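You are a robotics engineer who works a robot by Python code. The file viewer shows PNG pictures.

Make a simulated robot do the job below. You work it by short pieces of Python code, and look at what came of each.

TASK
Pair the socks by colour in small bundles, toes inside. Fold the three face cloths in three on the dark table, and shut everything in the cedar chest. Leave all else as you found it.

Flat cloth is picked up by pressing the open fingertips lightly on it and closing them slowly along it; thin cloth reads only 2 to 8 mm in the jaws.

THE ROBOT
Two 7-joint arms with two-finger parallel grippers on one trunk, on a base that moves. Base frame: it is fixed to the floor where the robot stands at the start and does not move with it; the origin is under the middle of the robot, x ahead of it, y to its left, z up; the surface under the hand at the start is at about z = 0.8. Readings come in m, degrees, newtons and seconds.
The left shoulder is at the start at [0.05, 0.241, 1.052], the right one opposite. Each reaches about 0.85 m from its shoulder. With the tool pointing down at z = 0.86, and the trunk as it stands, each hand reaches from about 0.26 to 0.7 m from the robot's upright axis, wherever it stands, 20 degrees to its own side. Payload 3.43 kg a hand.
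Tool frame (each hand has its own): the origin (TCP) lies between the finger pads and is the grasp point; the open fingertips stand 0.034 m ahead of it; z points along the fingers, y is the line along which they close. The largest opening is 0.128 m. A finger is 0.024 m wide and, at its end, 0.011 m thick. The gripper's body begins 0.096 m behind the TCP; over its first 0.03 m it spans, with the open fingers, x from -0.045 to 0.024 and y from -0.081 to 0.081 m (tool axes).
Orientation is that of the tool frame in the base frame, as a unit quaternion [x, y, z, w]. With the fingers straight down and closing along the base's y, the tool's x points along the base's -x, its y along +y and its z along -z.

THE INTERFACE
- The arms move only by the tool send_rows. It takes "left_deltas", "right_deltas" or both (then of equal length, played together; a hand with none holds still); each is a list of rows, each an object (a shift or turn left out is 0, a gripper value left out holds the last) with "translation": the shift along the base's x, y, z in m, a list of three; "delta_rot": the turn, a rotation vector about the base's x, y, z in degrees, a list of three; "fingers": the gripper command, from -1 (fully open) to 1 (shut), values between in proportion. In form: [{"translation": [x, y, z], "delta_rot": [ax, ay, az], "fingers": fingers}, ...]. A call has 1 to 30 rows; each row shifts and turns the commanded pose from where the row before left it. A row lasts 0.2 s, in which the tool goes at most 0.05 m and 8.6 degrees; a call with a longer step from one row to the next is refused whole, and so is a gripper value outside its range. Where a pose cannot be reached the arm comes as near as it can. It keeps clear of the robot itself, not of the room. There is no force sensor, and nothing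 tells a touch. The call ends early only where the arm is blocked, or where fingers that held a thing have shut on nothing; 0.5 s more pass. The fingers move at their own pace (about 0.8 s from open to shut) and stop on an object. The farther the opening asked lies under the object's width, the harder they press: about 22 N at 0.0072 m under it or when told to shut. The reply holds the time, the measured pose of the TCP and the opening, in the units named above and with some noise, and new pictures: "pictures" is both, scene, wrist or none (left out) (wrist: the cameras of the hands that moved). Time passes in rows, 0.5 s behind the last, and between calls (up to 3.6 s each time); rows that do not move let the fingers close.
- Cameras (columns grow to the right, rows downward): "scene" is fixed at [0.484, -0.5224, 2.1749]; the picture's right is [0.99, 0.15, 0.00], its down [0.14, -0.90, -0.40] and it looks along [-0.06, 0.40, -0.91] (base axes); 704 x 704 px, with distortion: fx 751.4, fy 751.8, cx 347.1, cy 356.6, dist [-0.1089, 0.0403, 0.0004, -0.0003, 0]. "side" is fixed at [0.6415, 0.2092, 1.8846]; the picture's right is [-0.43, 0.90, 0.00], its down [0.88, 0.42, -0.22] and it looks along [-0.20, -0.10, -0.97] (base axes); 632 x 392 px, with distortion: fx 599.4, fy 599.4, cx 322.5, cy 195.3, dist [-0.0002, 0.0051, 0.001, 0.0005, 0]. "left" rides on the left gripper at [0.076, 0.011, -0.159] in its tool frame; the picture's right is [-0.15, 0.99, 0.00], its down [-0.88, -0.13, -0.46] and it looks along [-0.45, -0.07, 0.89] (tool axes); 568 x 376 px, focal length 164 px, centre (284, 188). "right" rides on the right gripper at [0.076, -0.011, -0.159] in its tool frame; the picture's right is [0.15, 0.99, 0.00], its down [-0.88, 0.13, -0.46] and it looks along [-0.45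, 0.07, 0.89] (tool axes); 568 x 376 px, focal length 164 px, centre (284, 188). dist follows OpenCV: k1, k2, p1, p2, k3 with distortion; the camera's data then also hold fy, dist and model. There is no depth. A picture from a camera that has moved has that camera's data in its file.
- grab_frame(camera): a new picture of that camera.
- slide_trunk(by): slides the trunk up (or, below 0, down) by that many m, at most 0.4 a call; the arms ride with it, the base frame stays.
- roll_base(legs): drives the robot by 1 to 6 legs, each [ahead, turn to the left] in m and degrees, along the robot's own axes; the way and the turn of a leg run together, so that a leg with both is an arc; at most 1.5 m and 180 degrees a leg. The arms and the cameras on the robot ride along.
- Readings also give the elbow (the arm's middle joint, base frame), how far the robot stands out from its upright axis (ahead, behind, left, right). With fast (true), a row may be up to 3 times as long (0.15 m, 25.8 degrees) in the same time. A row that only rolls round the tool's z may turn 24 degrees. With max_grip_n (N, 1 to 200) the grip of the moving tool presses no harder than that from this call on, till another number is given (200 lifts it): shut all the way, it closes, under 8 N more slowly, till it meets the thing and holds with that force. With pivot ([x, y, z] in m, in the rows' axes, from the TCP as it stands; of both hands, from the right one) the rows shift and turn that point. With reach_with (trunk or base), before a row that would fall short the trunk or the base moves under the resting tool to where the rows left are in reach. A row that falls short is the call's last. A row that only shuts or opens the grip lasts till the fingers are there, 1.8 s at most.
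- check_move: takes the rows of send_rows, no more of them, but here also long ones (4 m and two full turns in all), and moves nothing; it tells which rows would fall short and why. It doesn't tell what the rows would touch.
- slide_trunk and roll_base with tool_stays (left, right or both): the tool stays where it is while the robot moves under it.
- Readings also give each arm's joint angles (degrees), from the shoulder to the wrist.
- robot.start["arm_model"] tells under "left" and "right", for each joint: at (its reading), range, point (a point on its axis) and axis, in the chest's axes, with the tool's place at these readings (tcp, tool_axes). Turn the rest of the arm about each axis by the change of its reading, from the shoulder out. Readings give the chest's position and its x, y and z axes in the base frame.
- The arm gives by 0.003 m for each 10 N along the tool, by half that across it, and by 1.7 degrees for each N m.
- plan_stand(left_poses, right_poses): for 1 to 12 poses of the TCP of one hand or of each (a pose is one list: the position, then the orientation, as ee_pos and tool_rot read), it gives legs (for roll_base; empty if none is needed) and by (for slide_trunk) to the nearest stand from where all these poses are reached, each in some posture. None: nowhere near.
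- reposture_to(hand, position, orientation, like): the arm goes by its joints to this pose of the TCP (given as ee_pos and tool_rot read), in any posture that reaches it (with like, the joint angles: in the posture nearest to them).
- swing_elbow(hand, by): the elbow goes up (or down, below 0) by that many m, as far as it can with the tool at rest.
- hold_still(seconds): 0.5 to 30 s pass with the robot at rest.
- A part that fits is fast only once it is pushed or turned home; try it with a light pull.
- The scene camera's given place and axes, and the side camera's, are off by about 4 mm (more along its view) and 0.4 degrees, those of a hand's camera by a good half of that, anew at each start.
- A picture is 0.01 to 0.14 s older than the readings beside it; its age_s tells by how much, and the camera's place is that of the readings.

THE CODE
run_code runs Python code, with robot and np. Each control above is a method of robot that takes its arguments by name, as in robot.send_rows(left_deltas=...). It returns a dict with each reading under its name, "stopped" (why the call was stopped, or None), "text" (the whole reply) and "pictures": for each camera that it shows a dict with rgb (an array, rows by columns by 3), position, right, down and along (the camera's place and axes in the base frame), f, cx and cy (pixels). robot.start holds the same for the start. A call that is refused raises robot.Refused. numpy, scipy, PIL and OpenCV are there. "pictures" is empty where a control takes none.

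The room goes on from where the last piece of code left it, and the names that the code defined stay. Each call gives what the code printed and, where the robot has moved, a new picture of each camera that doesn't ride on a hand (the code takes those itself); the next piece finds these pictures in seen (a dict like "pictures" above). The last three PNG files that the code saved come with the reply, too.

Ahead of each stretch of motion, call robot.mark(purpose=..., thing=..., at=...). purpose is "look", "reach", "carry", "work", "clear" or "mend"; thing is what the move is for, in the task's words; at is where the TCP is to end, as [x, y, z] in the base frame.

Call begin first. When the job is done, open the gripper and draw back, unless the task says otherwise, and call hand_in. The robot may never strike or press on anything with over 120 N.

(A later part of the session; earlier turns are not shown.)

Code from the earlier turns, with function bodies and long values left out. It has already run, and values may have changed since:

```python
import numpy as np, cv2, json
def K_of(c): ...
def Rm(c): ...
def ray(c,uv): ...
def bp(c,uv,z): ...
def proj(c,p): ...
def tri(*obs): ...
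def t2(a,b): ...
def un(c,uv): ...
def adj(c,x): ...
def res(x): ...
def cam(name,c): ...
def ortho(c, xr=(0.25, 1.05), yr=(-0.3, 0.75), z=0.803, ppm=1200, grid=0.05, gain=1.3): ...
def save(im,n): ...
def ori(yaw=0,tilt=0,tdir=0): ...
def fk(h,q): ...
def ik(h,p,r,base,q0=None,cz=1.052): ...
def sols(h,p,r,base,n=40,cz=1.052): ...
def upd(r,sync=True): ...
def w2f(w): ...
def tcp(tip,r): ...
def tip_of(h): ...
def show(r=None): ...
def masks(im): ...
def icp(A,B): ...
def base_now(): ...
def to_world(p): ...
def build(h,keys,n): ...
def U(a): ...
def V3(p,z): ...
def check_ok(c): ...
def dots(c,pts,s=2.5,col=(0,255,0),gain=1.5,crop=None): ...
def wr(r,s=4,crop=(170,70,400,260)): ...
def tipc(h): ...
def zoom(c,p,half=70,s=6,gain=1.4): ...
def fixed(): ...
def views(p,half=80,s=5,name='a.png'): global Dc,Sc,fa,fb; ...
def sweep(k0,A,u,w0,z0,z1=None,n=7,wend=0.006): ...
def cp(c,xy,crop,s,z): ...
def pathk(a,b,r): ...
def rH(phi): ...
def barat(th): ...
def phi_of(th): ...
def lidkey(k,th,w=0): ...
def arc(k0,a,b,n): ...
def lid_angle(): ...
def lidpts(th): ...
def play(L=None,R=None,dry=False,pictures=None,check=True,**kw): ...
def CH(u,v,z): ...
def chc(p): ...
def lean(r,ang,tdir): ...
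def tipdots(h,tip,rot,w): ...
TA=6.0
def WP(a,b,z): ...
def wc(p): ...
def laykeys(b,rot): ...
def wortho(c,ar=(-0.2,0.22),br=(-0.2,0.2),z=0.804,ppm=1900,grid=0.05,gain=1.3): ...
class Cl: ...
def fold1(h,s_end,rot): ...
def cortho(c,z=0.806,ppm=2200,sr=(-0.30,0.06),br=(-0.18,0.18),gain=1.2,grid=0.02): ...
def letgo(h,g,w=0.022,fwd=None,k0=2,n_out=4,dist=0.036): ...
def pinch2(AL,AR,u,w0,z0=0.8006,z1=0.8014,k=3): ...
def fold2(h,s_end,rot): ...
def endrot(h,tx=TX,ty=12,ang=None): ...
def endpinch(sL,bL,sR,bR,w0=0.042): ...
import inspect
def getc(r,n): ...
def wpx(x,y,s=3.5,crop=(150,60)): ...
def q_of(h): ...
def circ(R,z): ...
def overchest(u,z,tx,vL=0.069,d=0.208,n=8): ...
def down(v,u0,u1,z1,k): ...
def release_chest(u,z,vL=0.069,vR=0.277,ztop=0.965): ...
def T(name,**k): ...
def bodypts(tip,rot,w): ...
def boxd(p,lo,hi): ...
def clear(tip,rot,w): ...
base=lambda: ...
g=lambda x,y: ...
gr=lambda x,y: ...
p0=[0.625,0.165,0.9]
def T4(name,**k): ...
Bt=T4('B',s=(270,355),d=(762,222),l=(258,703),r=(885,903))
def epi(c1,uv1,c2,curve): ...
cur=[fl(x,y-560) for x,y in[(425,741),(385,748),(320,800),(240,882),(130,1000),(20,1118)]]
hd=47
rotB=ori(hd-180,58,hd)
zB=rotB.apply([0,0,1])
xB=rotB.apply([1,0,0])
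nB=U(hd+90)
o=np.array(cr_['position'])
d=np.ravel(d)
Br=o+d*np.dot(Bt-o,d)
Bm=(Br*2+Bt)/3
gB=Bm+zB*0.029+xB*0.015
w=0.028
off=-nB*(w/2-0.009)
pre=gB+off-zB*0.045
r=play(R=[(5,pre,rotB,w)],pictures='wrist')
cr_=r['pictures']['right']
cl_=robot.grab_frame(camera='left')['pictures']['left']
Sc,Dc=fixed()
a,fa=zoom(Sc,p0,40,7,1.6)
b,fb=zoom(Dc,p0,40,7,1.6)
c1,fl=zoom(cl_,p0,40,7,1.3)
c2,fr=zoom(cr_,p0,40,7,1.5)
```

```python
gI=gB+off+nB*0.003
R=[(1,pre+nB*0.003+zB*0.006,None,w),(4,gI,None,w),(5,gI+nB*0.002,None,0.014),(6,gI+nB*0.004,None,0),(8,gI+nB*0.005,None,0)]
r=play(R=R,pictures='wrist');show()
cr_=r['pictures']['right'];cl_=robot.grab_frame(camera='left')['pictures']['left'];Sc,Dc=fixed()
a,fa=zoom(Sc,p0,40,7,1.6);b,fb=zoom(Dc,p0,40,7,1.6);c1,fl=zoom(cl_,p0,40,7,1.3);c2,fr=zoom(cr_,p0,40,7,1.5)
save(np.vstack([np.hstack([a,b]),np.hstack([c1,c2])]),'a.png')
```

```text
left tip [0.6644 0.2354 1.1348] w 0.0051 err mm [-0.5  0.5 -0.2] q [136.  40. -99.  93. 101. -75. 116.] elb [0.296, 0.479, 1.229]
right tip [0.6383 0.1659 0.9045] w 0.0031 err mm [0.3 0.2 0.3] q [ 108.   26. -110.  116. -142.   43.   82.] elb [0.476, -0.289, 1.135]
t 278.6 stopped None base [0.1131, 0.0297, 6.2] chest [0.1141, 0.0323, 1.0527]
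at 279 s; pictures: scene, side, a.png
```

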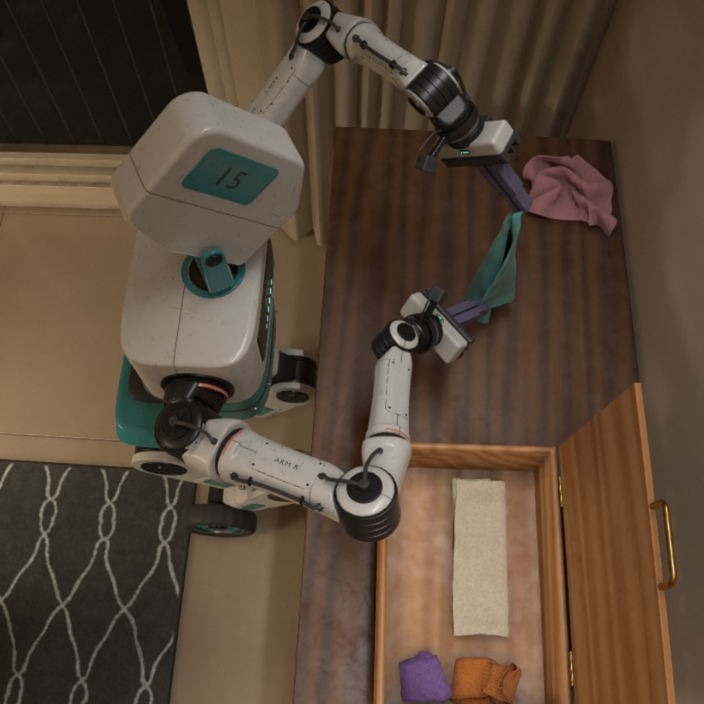

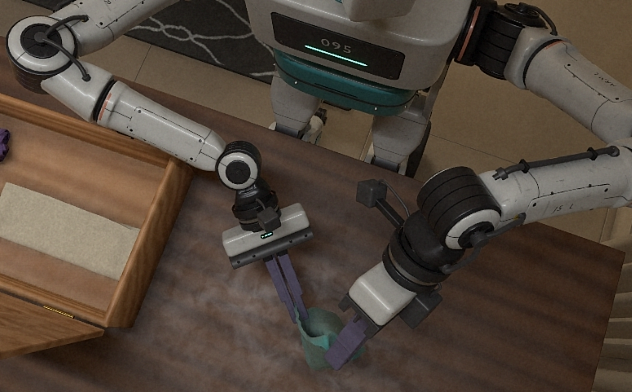

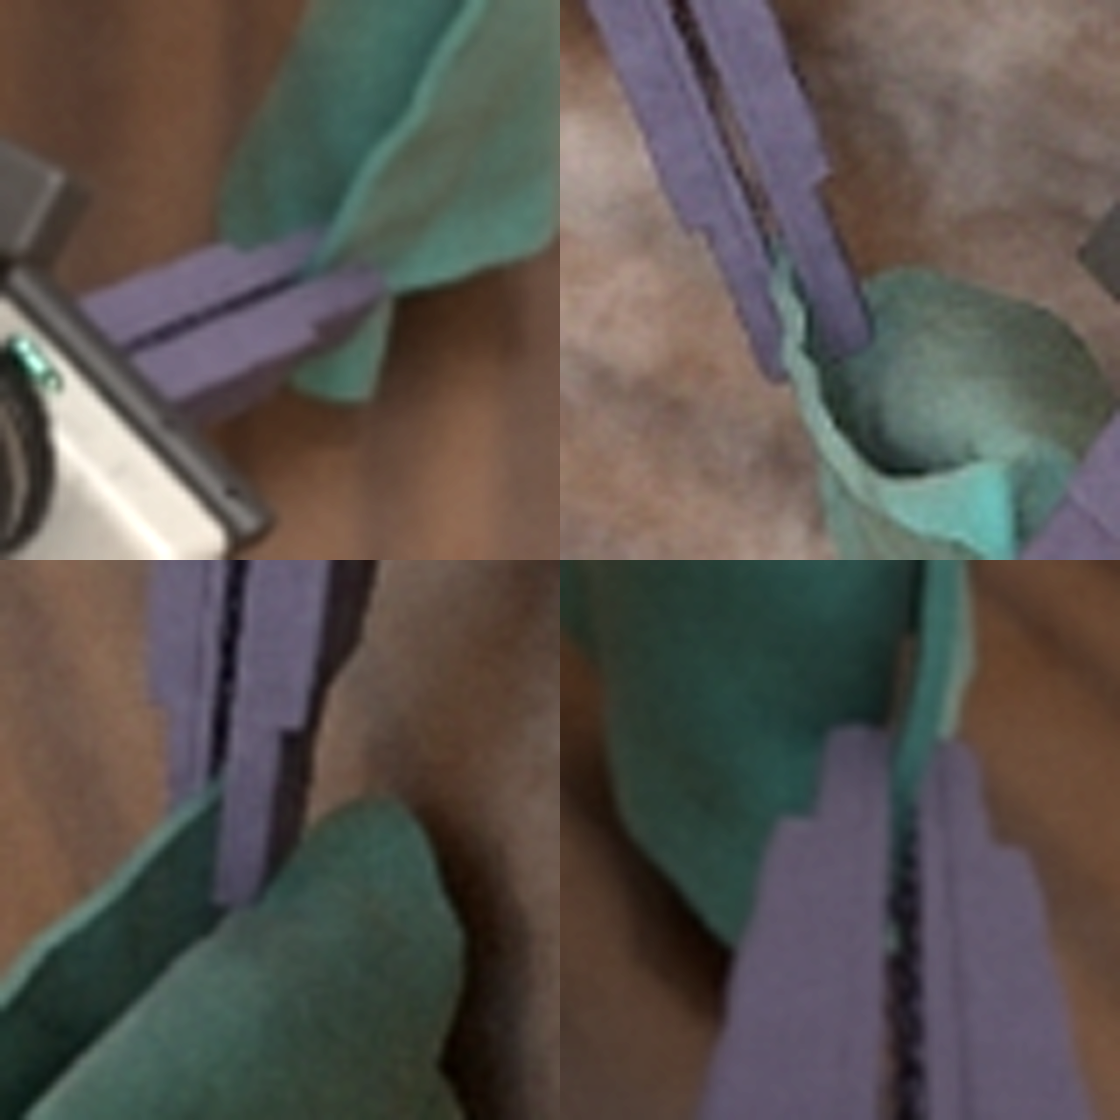

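```python
def tohang(half,rotL,rotR,n=11,z=1.085):
    a0,b0=tipc('left'),tipc('right');a1,b1=WP(0.14,half,z),WP(0.14,-half,z)
    v0=b0-a0;v1=b1-a1;r0,r1=np.linalg.norm(v0),np.linalg.norm(v1);e0,e1=v0/r0,v1/r1;om=np.arccos(e0@e1)
    L=[];R=[]
    for i in range(1,n+1):
        t=i/n;t=0.6*t+0.4*(3*t*t-2*t**3)
        e=(np.sin((1-t)*om)*e0+np.sin(t*om)*e1)/np.sin(om);a=a0+(a1-a0)*t
        L.append((i,a,rotL if i==n else None,0));R.append((i,a+e*(r0+(r1-r0)*t-0.02*np.sin(np.pi*t)),rotR if i==n else None,0))
    return L,R
L,R=tohang(0.119,ori(66,48,TA),ori(TA-90,48,TA))
robot.mark(purpose='work',thing='teal face cloth',at=tcp(R[-1][1],R[-1][2]).tolist())
r=play(L=L,R=R,pictures='wrist');show()
PA=r['pictures']
views(WP(0.14,0,0.98),half=120,s=3.6)
save(np.hstack([dots(PA['left'],None,s=2.4,crop=(100,0,468,270)),dots(PA['right'],None,s=2.4,crop=(100,0,468,270))]),'b.png')
```

```text
left tip [0.6468 0.2637 1.085 ] w 0.0054 err mm [0.  0.9 0. ] q [ 138.   43. -106.  111.   85.  -75.  129.] elb [0.28, 0.49, 1.229]
right tip [0.6715 0.0265 1.0841] w 0.0031 err mm [-0.2  0.3 -1. ] q [ 150.   19. -120.  103.  -84.   63.  -10.] elb [0.355, -0.268, 1.307]
t 281.8 stopped None base [0.1131, 0.0297, 6.2] chest [0.1142, 0.0323, 1.0525]
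at 282 s; pictures: scene, side, a.png, b.png
```

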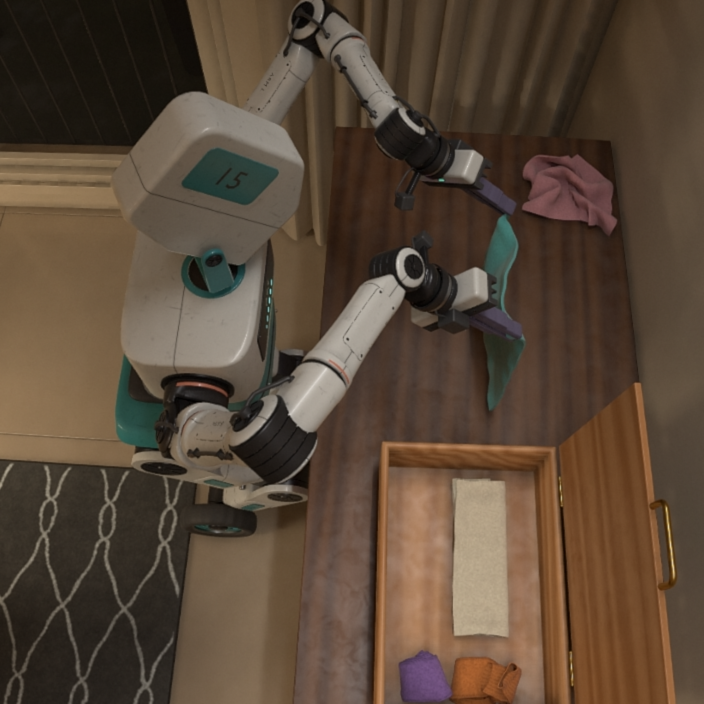

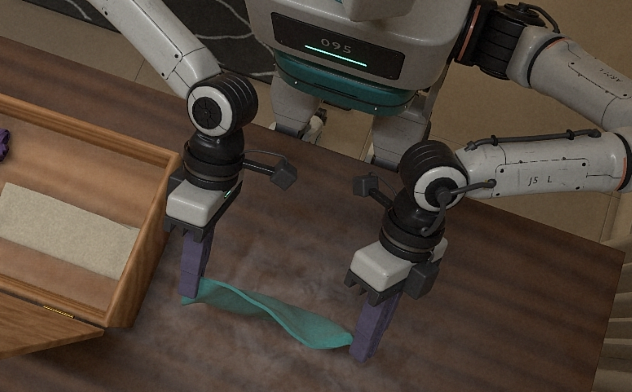

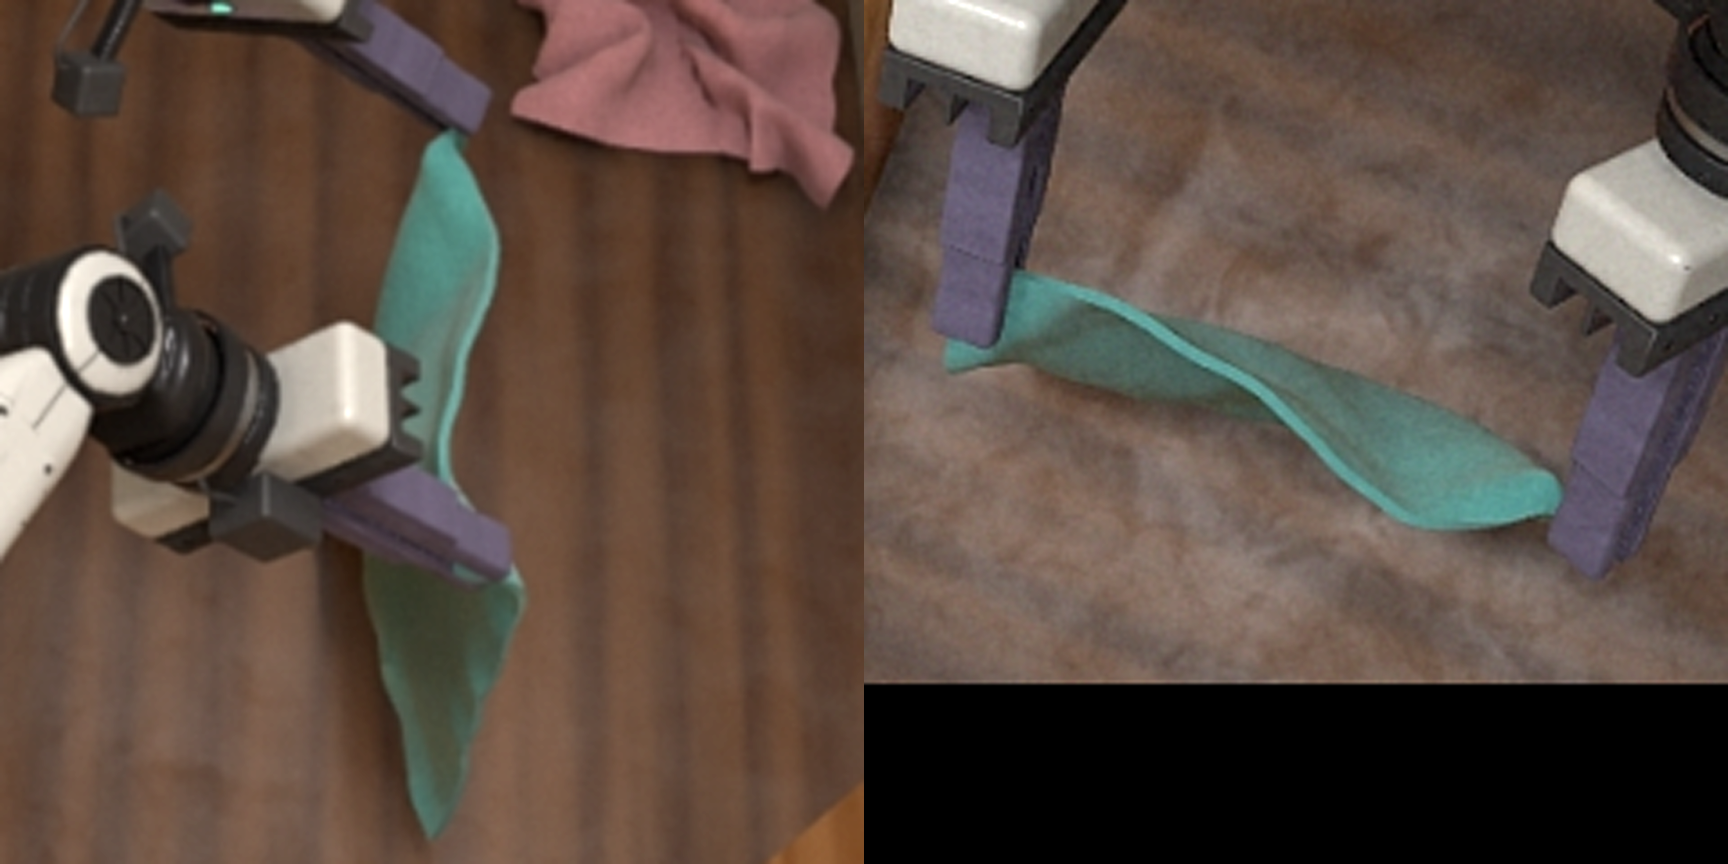

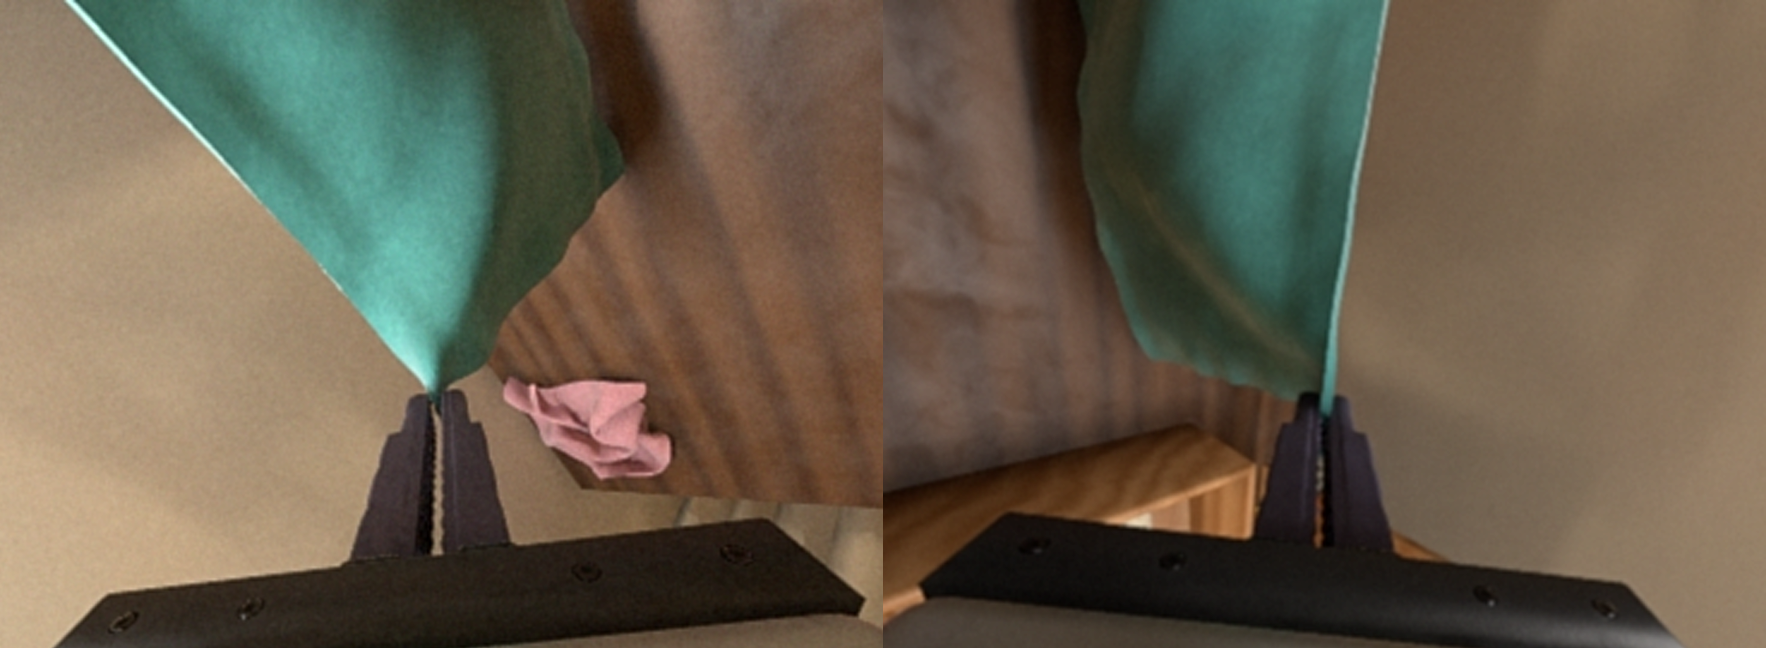

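```python
gl=lambda x,y:wpx(x,y,2.4,(100,0));gr=lambda x,y:wpx(x-883,y,2.4,(100,0))
tC=tri((Sc,fa(432,838)),(PA['right'],gr(1150,358)));print(tC,wc(tC[0]))
dl=np.ravel(ray(PA['left'],gl(622,172)));ol=np.array(PA['left']['position'])
for t in np.arange(0.25,0.5,0.02):
    p=ol+dl*t;print(wc(p).round(3),np.linalg.norm(p-tC[0]).round(3),np.linalg.norm(p-tipc('left')).round(3))
def lay2(hL,hR,dL,dR,rotL,rotR):
    out=[]
    for b,d,rot in((hL,dL,rotL),(-hR,dR,rotR)):
        out.append([(4,WP(0.128,b,1.03+d),None,0),(8,WP(0.06-d*0.4,b,0.962+d*0.7),None,0),(13,WP(-0.04-d*0.7,b,0.872+d*0.4),None,0),(18,WP(-0.108-d,b,0.822),rot,0)])
    return out
L,R=lay2(0.132,0.122,0.014,-0.004,ori(62,8,TA),ori(TA-90,8,TA))
play(L=L,R=R,dry=True)
```

```text
(array([ 0.6986, -0.0118,  0.8377]), [0.0043, 0.0043]) [ 0.1628 -0.1597  0.8377]
[0.077 0.087 0.957] 0.287 0.146
[0.085 0.089 0.939] 0.28 0.158
[0.094 0.091 0.922] 0.274 0.172
[0.103 0.094 0.904] 0.269 0.187
[0.112 0.096 0.886] 0.265 0.202
[0.121 0.098 0.868] 0.263 0.219
[0.13  0.1   0.851] 0.262 0.235
[0.139 0.102 0.833] 0.263 0.253
[0.148 0.105 0.815] 0.266 0.271
[0.157 0.107 0.797] 0.27 0.289
[0.166 0.109 0.78 ] 0.275 0.307
[0.175 0.111 0.762] 0.281 0.325
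[0.184 0.113 0.744] 0.289 0.344
18 rows: left hand would fall short: row 16, 17 (row 16: joint 4 at its end (1 is at the shoulder); short by 0.011 m and 1.0 degrees; the last pose is in reach with the trunk moved by -0.05 m; with reach_with the robot looks for a place from which the rows are in reach)
at 285 s; pictures: scene, side
```

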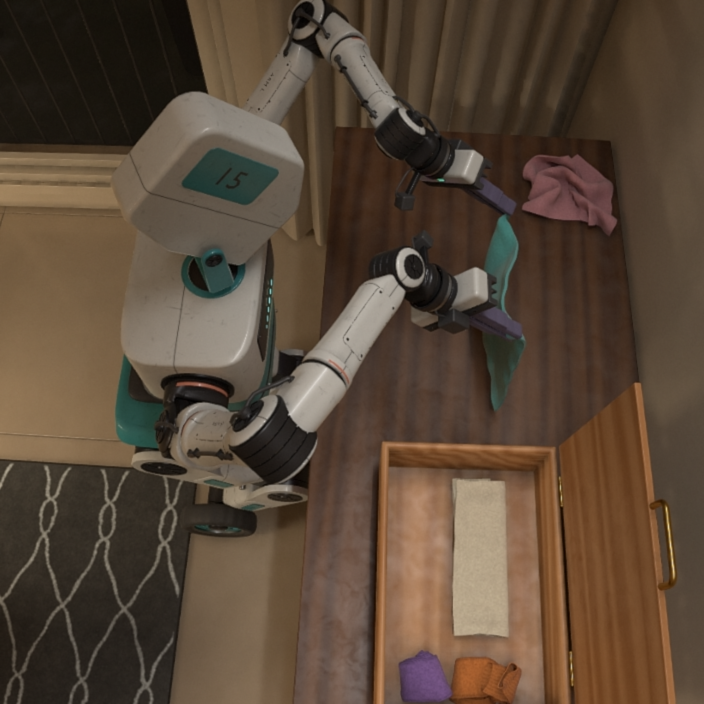

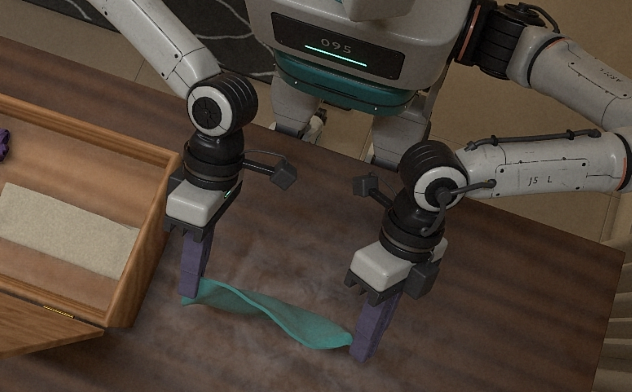

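```python
def lay2(hL,hR,dL,dR,fL,fR,a0=0.014):
    out=[]
    for b,d,f in((hL,dL,fL),(-hR,dR,fR)):
        out.append([(4,WP(0.128+a0,b,1.036+d),None,0),(8,WP(0.06+a0-d*0.4,b,0.962+d*0.7),f(30),0),(13,WP(-0.04+a0-d*0.7,b,0.872+d*0.4),f(12),0),(18,WP(-0.108+a0-d,b,0.822),f(6),0)])
    return out
L,R=lay2(0.135,0.120,0.018,-0.004,lambda t:ori(62,t,TA),lambda t:ori(TA-90,t,TA))
robot.mark(purpose='work',thing='teal face cloth',at=tcp(R[-1][1],R[-1][2]).tolist())
r=play(L=L,R=R,pictures='wrist');show()
PA=r['pictures']
views(WP(0.03,0,0.81),half=120,s=3.6)
save(np.hstack([dots(PA['left'],None,s=2.4,crop=(100,0,468,270)),dots(PA['right'],None,s=2.4,crop=(100,0,468,270))]),'b.png')
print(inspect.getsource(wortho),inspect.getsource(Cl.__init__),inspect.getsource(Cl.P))
```

```text
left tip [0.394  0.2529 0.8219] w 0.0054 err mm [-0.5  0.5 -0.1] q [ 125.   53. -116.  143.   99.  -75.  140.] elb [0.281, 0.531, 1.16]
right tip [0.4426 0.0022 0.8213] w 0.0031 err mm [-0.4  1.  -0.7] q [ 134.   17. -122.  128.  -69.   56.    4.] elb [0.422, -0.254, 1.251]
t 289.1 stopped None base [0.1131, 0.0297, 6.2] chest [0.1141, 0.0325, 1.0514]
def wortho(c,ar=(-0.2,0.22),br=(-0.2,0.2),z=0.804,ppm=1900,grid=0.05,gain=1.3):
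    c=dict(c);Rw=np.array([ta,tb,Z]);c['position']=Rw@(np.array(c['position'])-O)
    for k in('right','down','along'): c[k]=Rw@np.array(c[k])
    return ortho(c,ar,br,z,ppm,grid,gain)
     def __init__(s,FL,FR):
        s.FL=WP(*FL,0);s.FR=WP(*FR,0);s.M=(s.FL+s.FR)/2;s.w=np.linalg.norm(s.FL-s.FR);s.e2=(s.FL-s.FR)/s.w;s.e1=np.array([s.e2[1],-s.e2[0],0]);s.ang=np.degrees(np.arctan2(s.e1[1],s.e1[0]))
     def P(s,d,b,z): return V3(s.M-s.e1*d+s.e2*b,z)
at 289 s; pictures: scene, side, a.png, b.png
```

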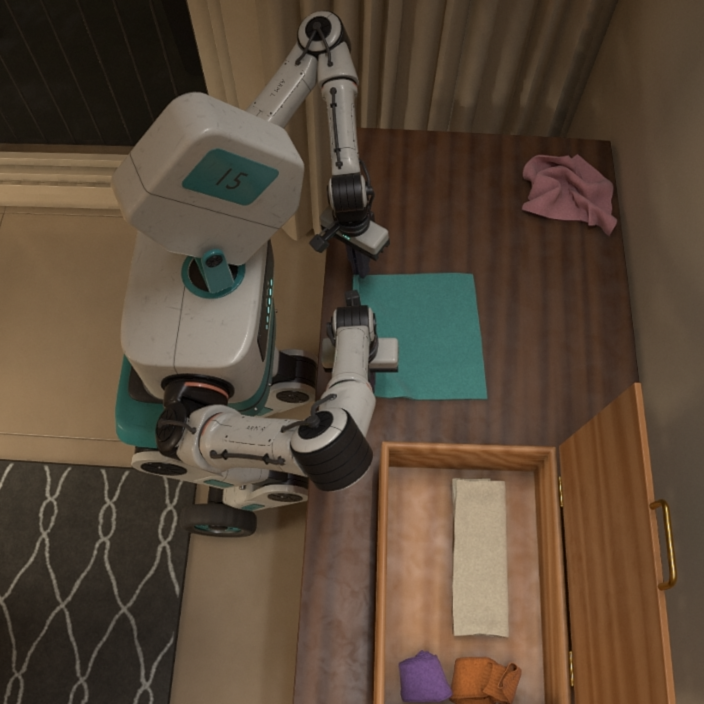

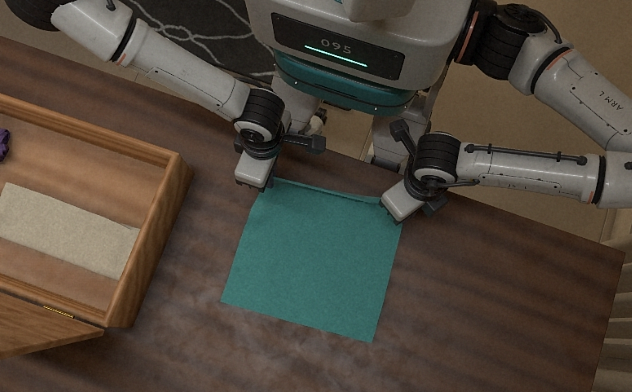

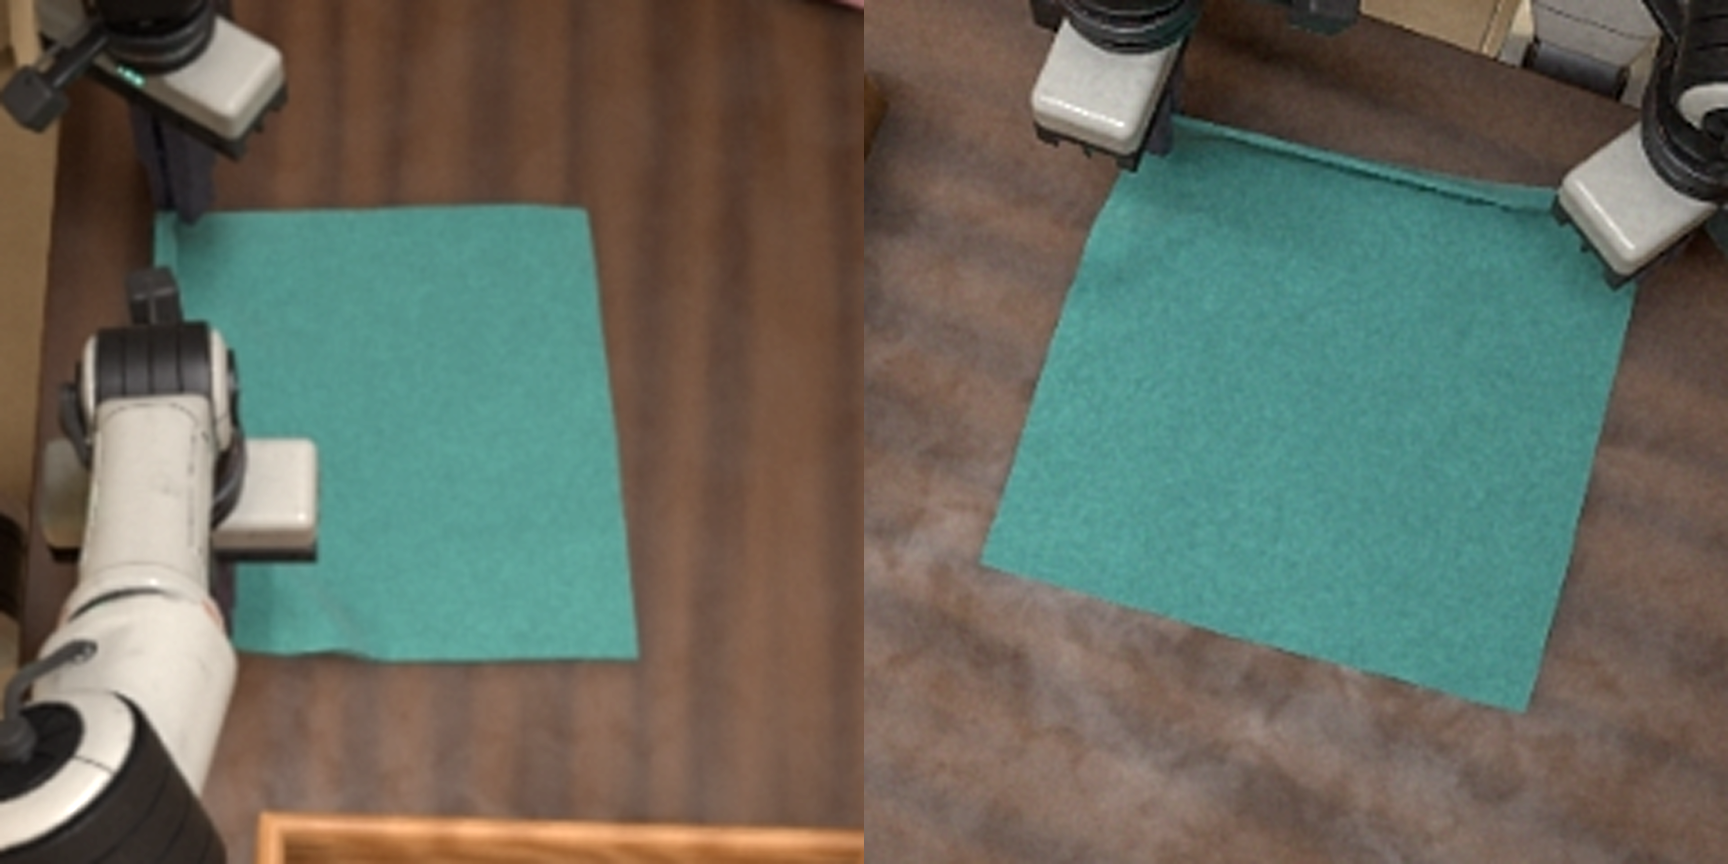

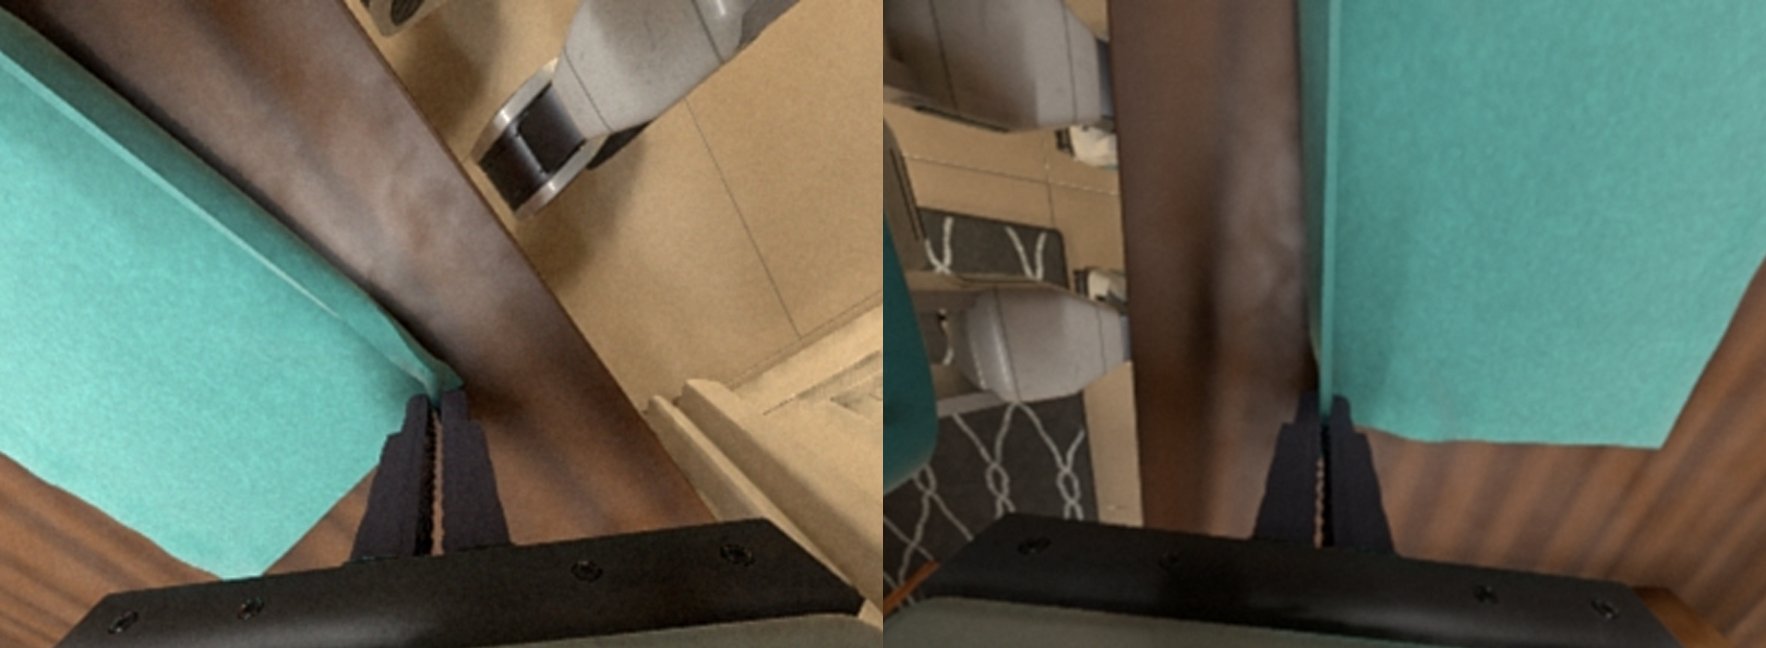

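```python
FLs,FRs=bp(Sc,fa(587,208),0.802),bp(Sc,fa(638,657),0.802)
FLd,FRd=bp(Dc,fb(1526-864,711),0.802),bp(Dc,fb(982-864,563),0.802)
FRr=bp(PA['right'],gr(1663,448),0.802)
print(wc(FLs),wc(FLd),wc(FRs),wc(FRd),wc(FRr))
cl=Cl(wc((FLs+FLd)/2)[:2],wc((FRs+FRd)/2)[:2]);print(cl.w,cl.ang,cl.C(tipc('left')),cl.C(tipc('right')))
def cview(c,sr=(-0.03,0.30),br=(-0.18,0.18),z=0.804,ppm=2400,gain=1.4,lines=(0,0.0933,0.1867,0.28)):
    s=np.arange(sr[0],sr[1],1/ppm);b=np.arange(br[1],br[0],-1/ppm)
    S_,B_=np.meshgrid(s,b,indexing='ij');P=cl.M[None,None]-cl.e1*S_[...,None]+cl.e2*B_[...,None];P[...,2]=z
    uv=proj(c,P.reshape(-1,3)).reshape(*S_.shape,2).astype('f4')
    im=np.clip(cv2.remap(c['rgb'],uv[...,0],uv[...,1],cv2.INTER_CUBIC).astype(float)*gain,0,255).astype('u1')
    for l in lines:
        y=int((l-sr[0])*ppm);im[y:y+1,::3]=(255,255,0)
    for l in(-0.14,0,0.14):
        x=int((br[1]-l)*ppm);im[::3,x:x+1]=(255,255,0)
    return im
save(np.hstack([cview(Sc),cview(Dc)]),'a.png')
```

```text
[0.1194 0.1537 0.802 ] [0.1186 0.1504 0.802 ] [ 0.1415 -0.1246  0.802 ] [ 0.1422 -0.126   0.802 ] [ 0.1444 -0.1268  0.802 ]
0.27824816110416695 10.70808794920944 [0.2316 0.1411 0.822 ] [ 0.2306 -0.1148  0.822 ]
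at 289 s; pictures: a.png
```

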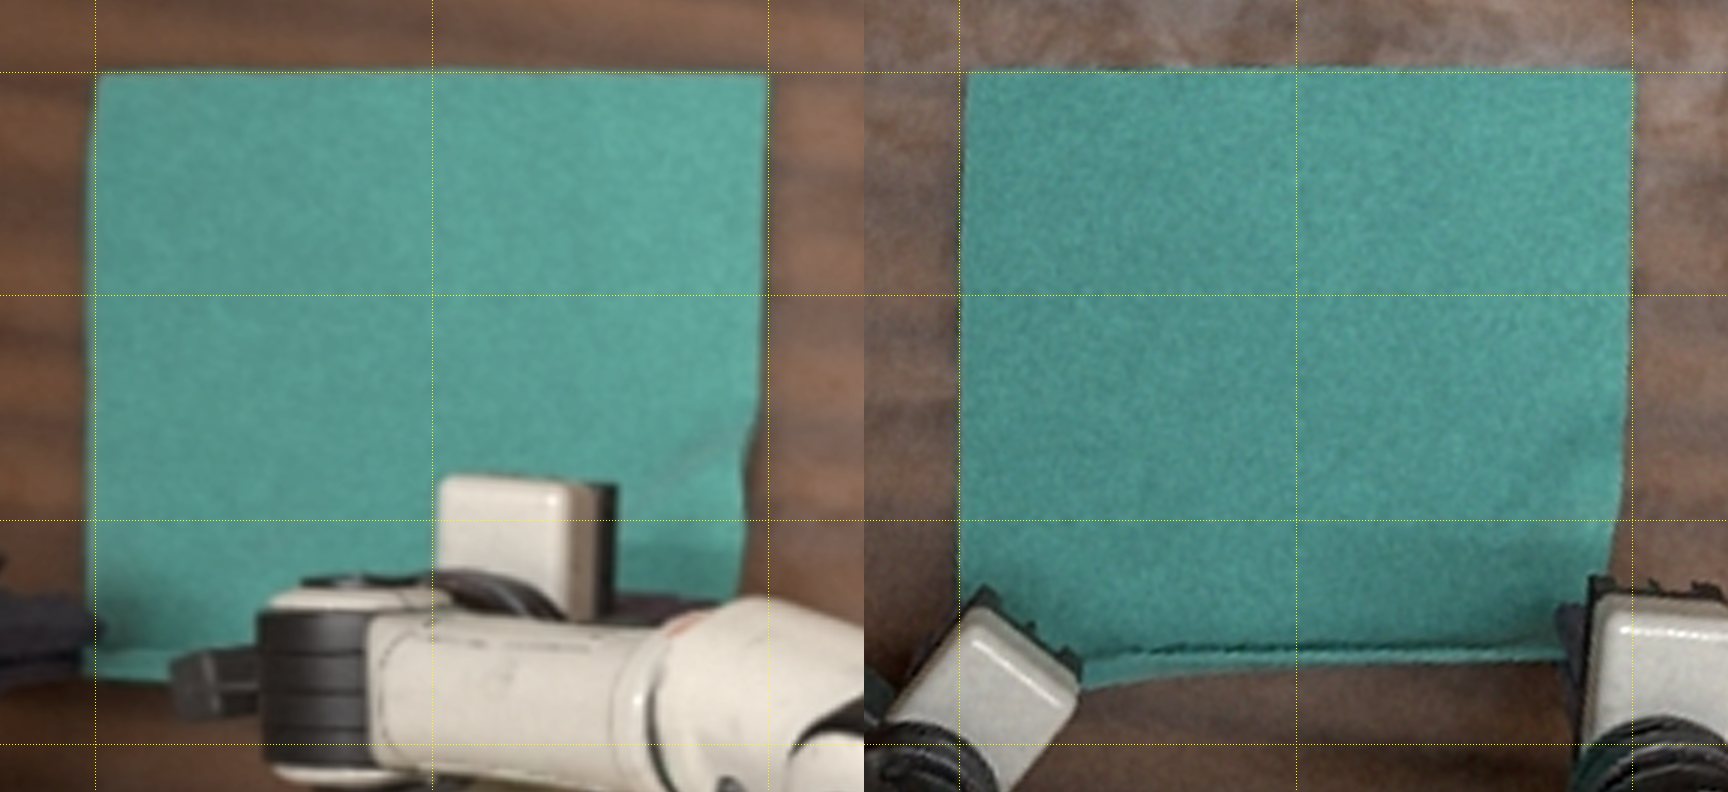

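```python
def fold1b(h,s_end,b_end,rot,dz=0):
    s0,b,_=cl.C(tipc(h))
    return [(3,cl.P(s0-0.012,b+(b_end-b)*0.5,0.848+dz*0.7),None,0),(7,cl.P((s0+s_end)/2,b_end,0.868+dz),None,0),(11,cl.P(s_end+0.014,b_end,0.842+dz*0.5),None,0),(14,cl.P(s_end,b_end,0.820),rot,0)]
L=fold1b('left',0.110,0.139,ori(70,28,cl.ang+180),0.012);R=fold1b('right',0.128,-0.119,ori(cl.ang-90,30,cl.ang+180))
robot.mark(purpose='work',thing='teal face cloth',at=tcp(R[-1][1],R[-1][2]).tolist())
r=play(L=L,R=R,pictures='wrist');show()
PA=r['pictures'];Sc,Dc=fixed()
save(np.hstack([cview(Sc,z=0.808),cview(Dc,z=0.808)]),'a.png')
save(np.hstack([dots(PA['left'],None,s=2.4,crop=(100,0,468,270)),dots(PA['right'],None,s=2.4,crop=(100,0,468,270))]),'b.png')
```

```text
left tip [0.5141 0.273  0.8201] w 0.0051 err mm [-0.2 -0.   0.1] q [ 106.   31. -116.   77.  128.  -97.  104.] elb [0.388, 0.449, 1.122]
right tip [0.5442 0.0169 0.8192] w 0.0031 err mm [-0.3  0.7 -0.8] q [ 104.    6. -117.   61.  -44.   98.  -48.] elb [0.492, -0.185, 1.119]
t 292.3 stopped None base [0.1131, 0.0297, 6.2] chest [0.114, 0.0324, 1.0525]
at 292 s; pictures: scene, side, a.png, b.png
```

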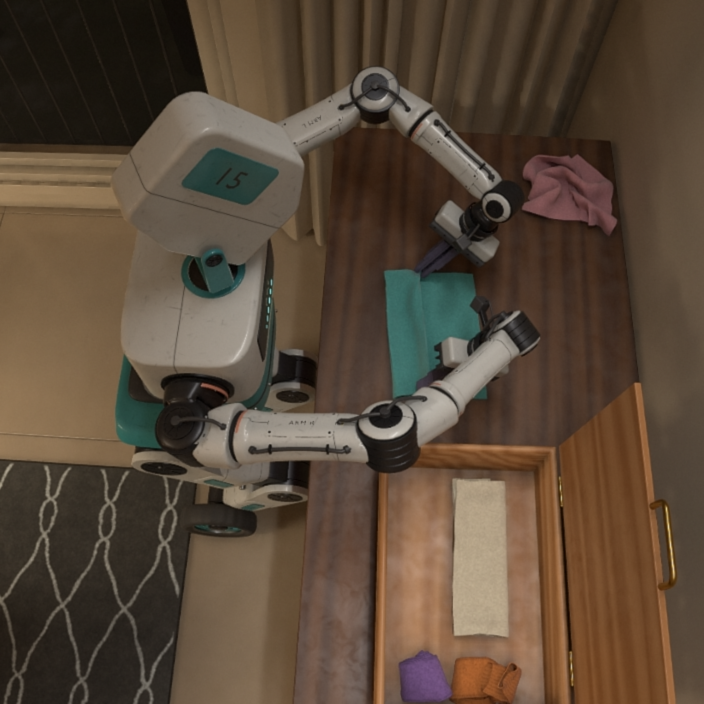

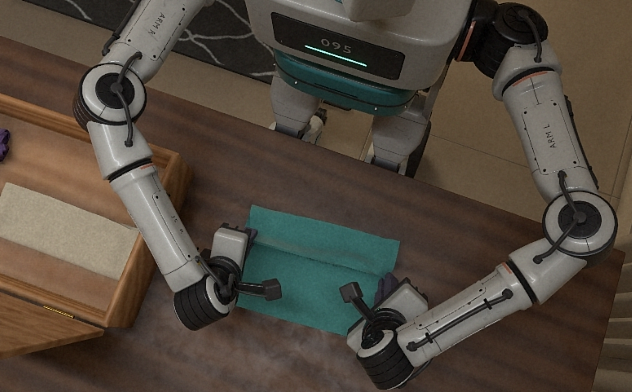

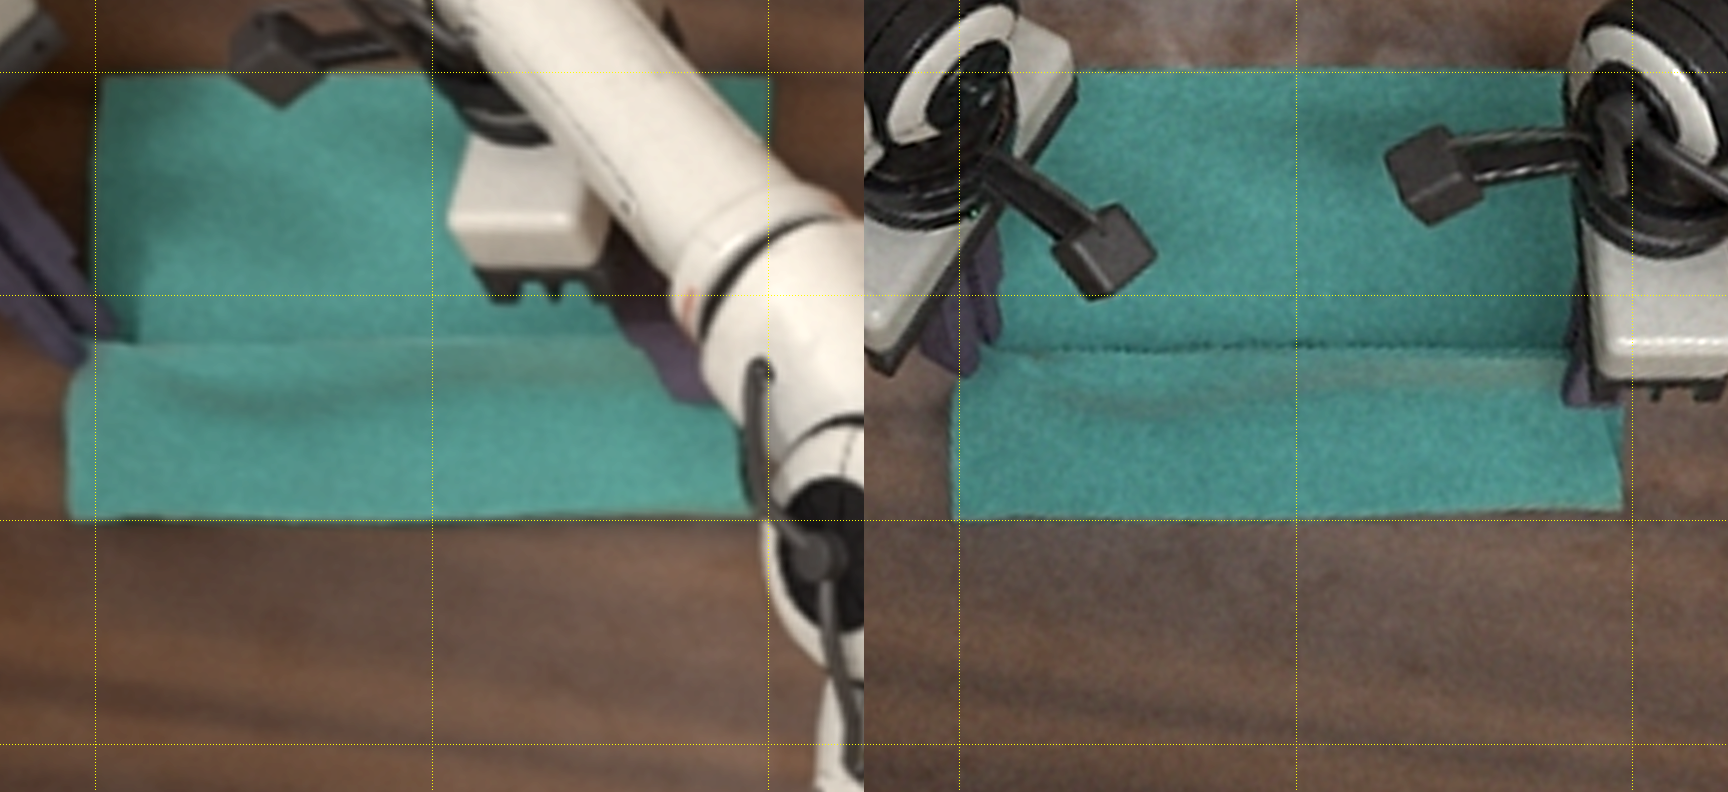

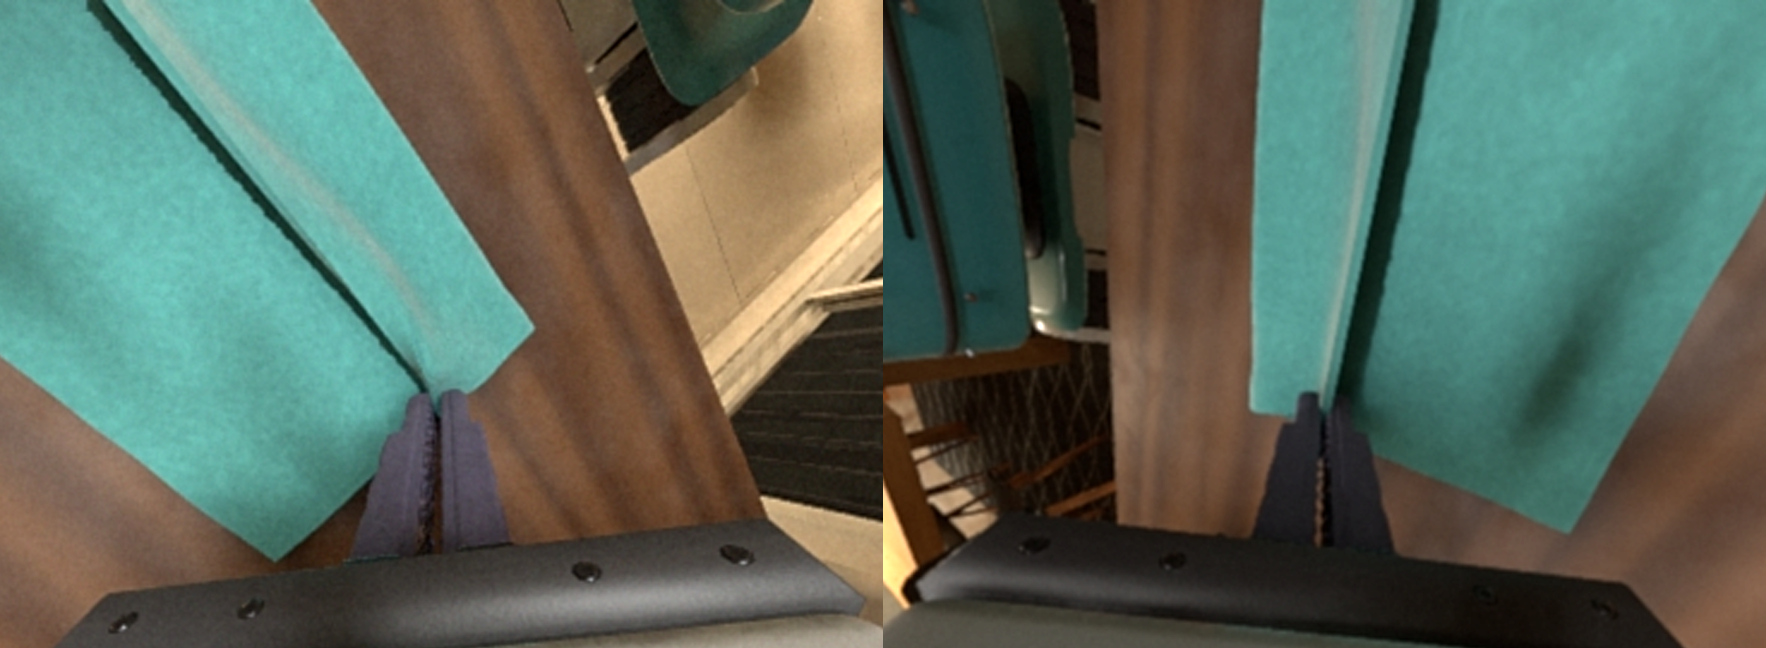

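```python
rFL,rFR=ori(cl.ang+90,5,cl.ang+180),ori(cl.ang-90,5,cl.ang+180)
w0=0.035
AL,AR=cl.P(0.030,0.119,0),cl.P(0.030,-0.120,0)
L=letgo('left',cl.P(0.109,0.134,0.817),fwd=cl.e1*0.012)+[(14,V3(AL+cl.e1*w0/2,0.826),rFL,w0)]
R=letgo('right',cl.P(0.130,-0.124,0.817),fwd=cl.e1*0.012)+[(14,V3(AR+cl.e1*w0/2,0.826),rFR,w0)]
robot.mark(purpose='reach',thing='teal face cloth',at=tcp(V3(AR,0.801),rFR).tolist())
r=play(L=L,R=R,pictures='wrist');show()
PA=r['pictures'];Sc,Dc=fixed()
save(np.hstack([cview(Sc,z=0.806),cview(Dc,z=0.806)]),'a.png')
save(np.hstack([dots(PA[h],tipdots(h,V3(A+cl.e1*w0/2,0.801),ro,w0),s=4,crop=(170,60,400,250),col=(255,0,0),gain=1.2) for h,A,ro in(('left',AL,rFL),('right',AR,rFR))]),'b.png')
```

```text
left tip [0.6136 0.2717 0.8257] w 0.0354 err mm [-0.3  0.2 -0.3] q [ 113.   28. -120.   78.  118.  -81.  136.] elb [0.387, 0.433, 1.154]
right tip [0.6582 0.0372 0.8254] w 0.036 err mm [-0.1  0.5 -0.6] q [ 110.    5. -120.   59.  -54.   82.  -50.] elb [0.484, -0.178, 1.148]
t 295.8 stopped None base [0.1131, 0.0297, 6.2] chest [0.1141, 0.0324, 1.0524]
at 296 s; pictures: scene, side, a.png, b.png
```

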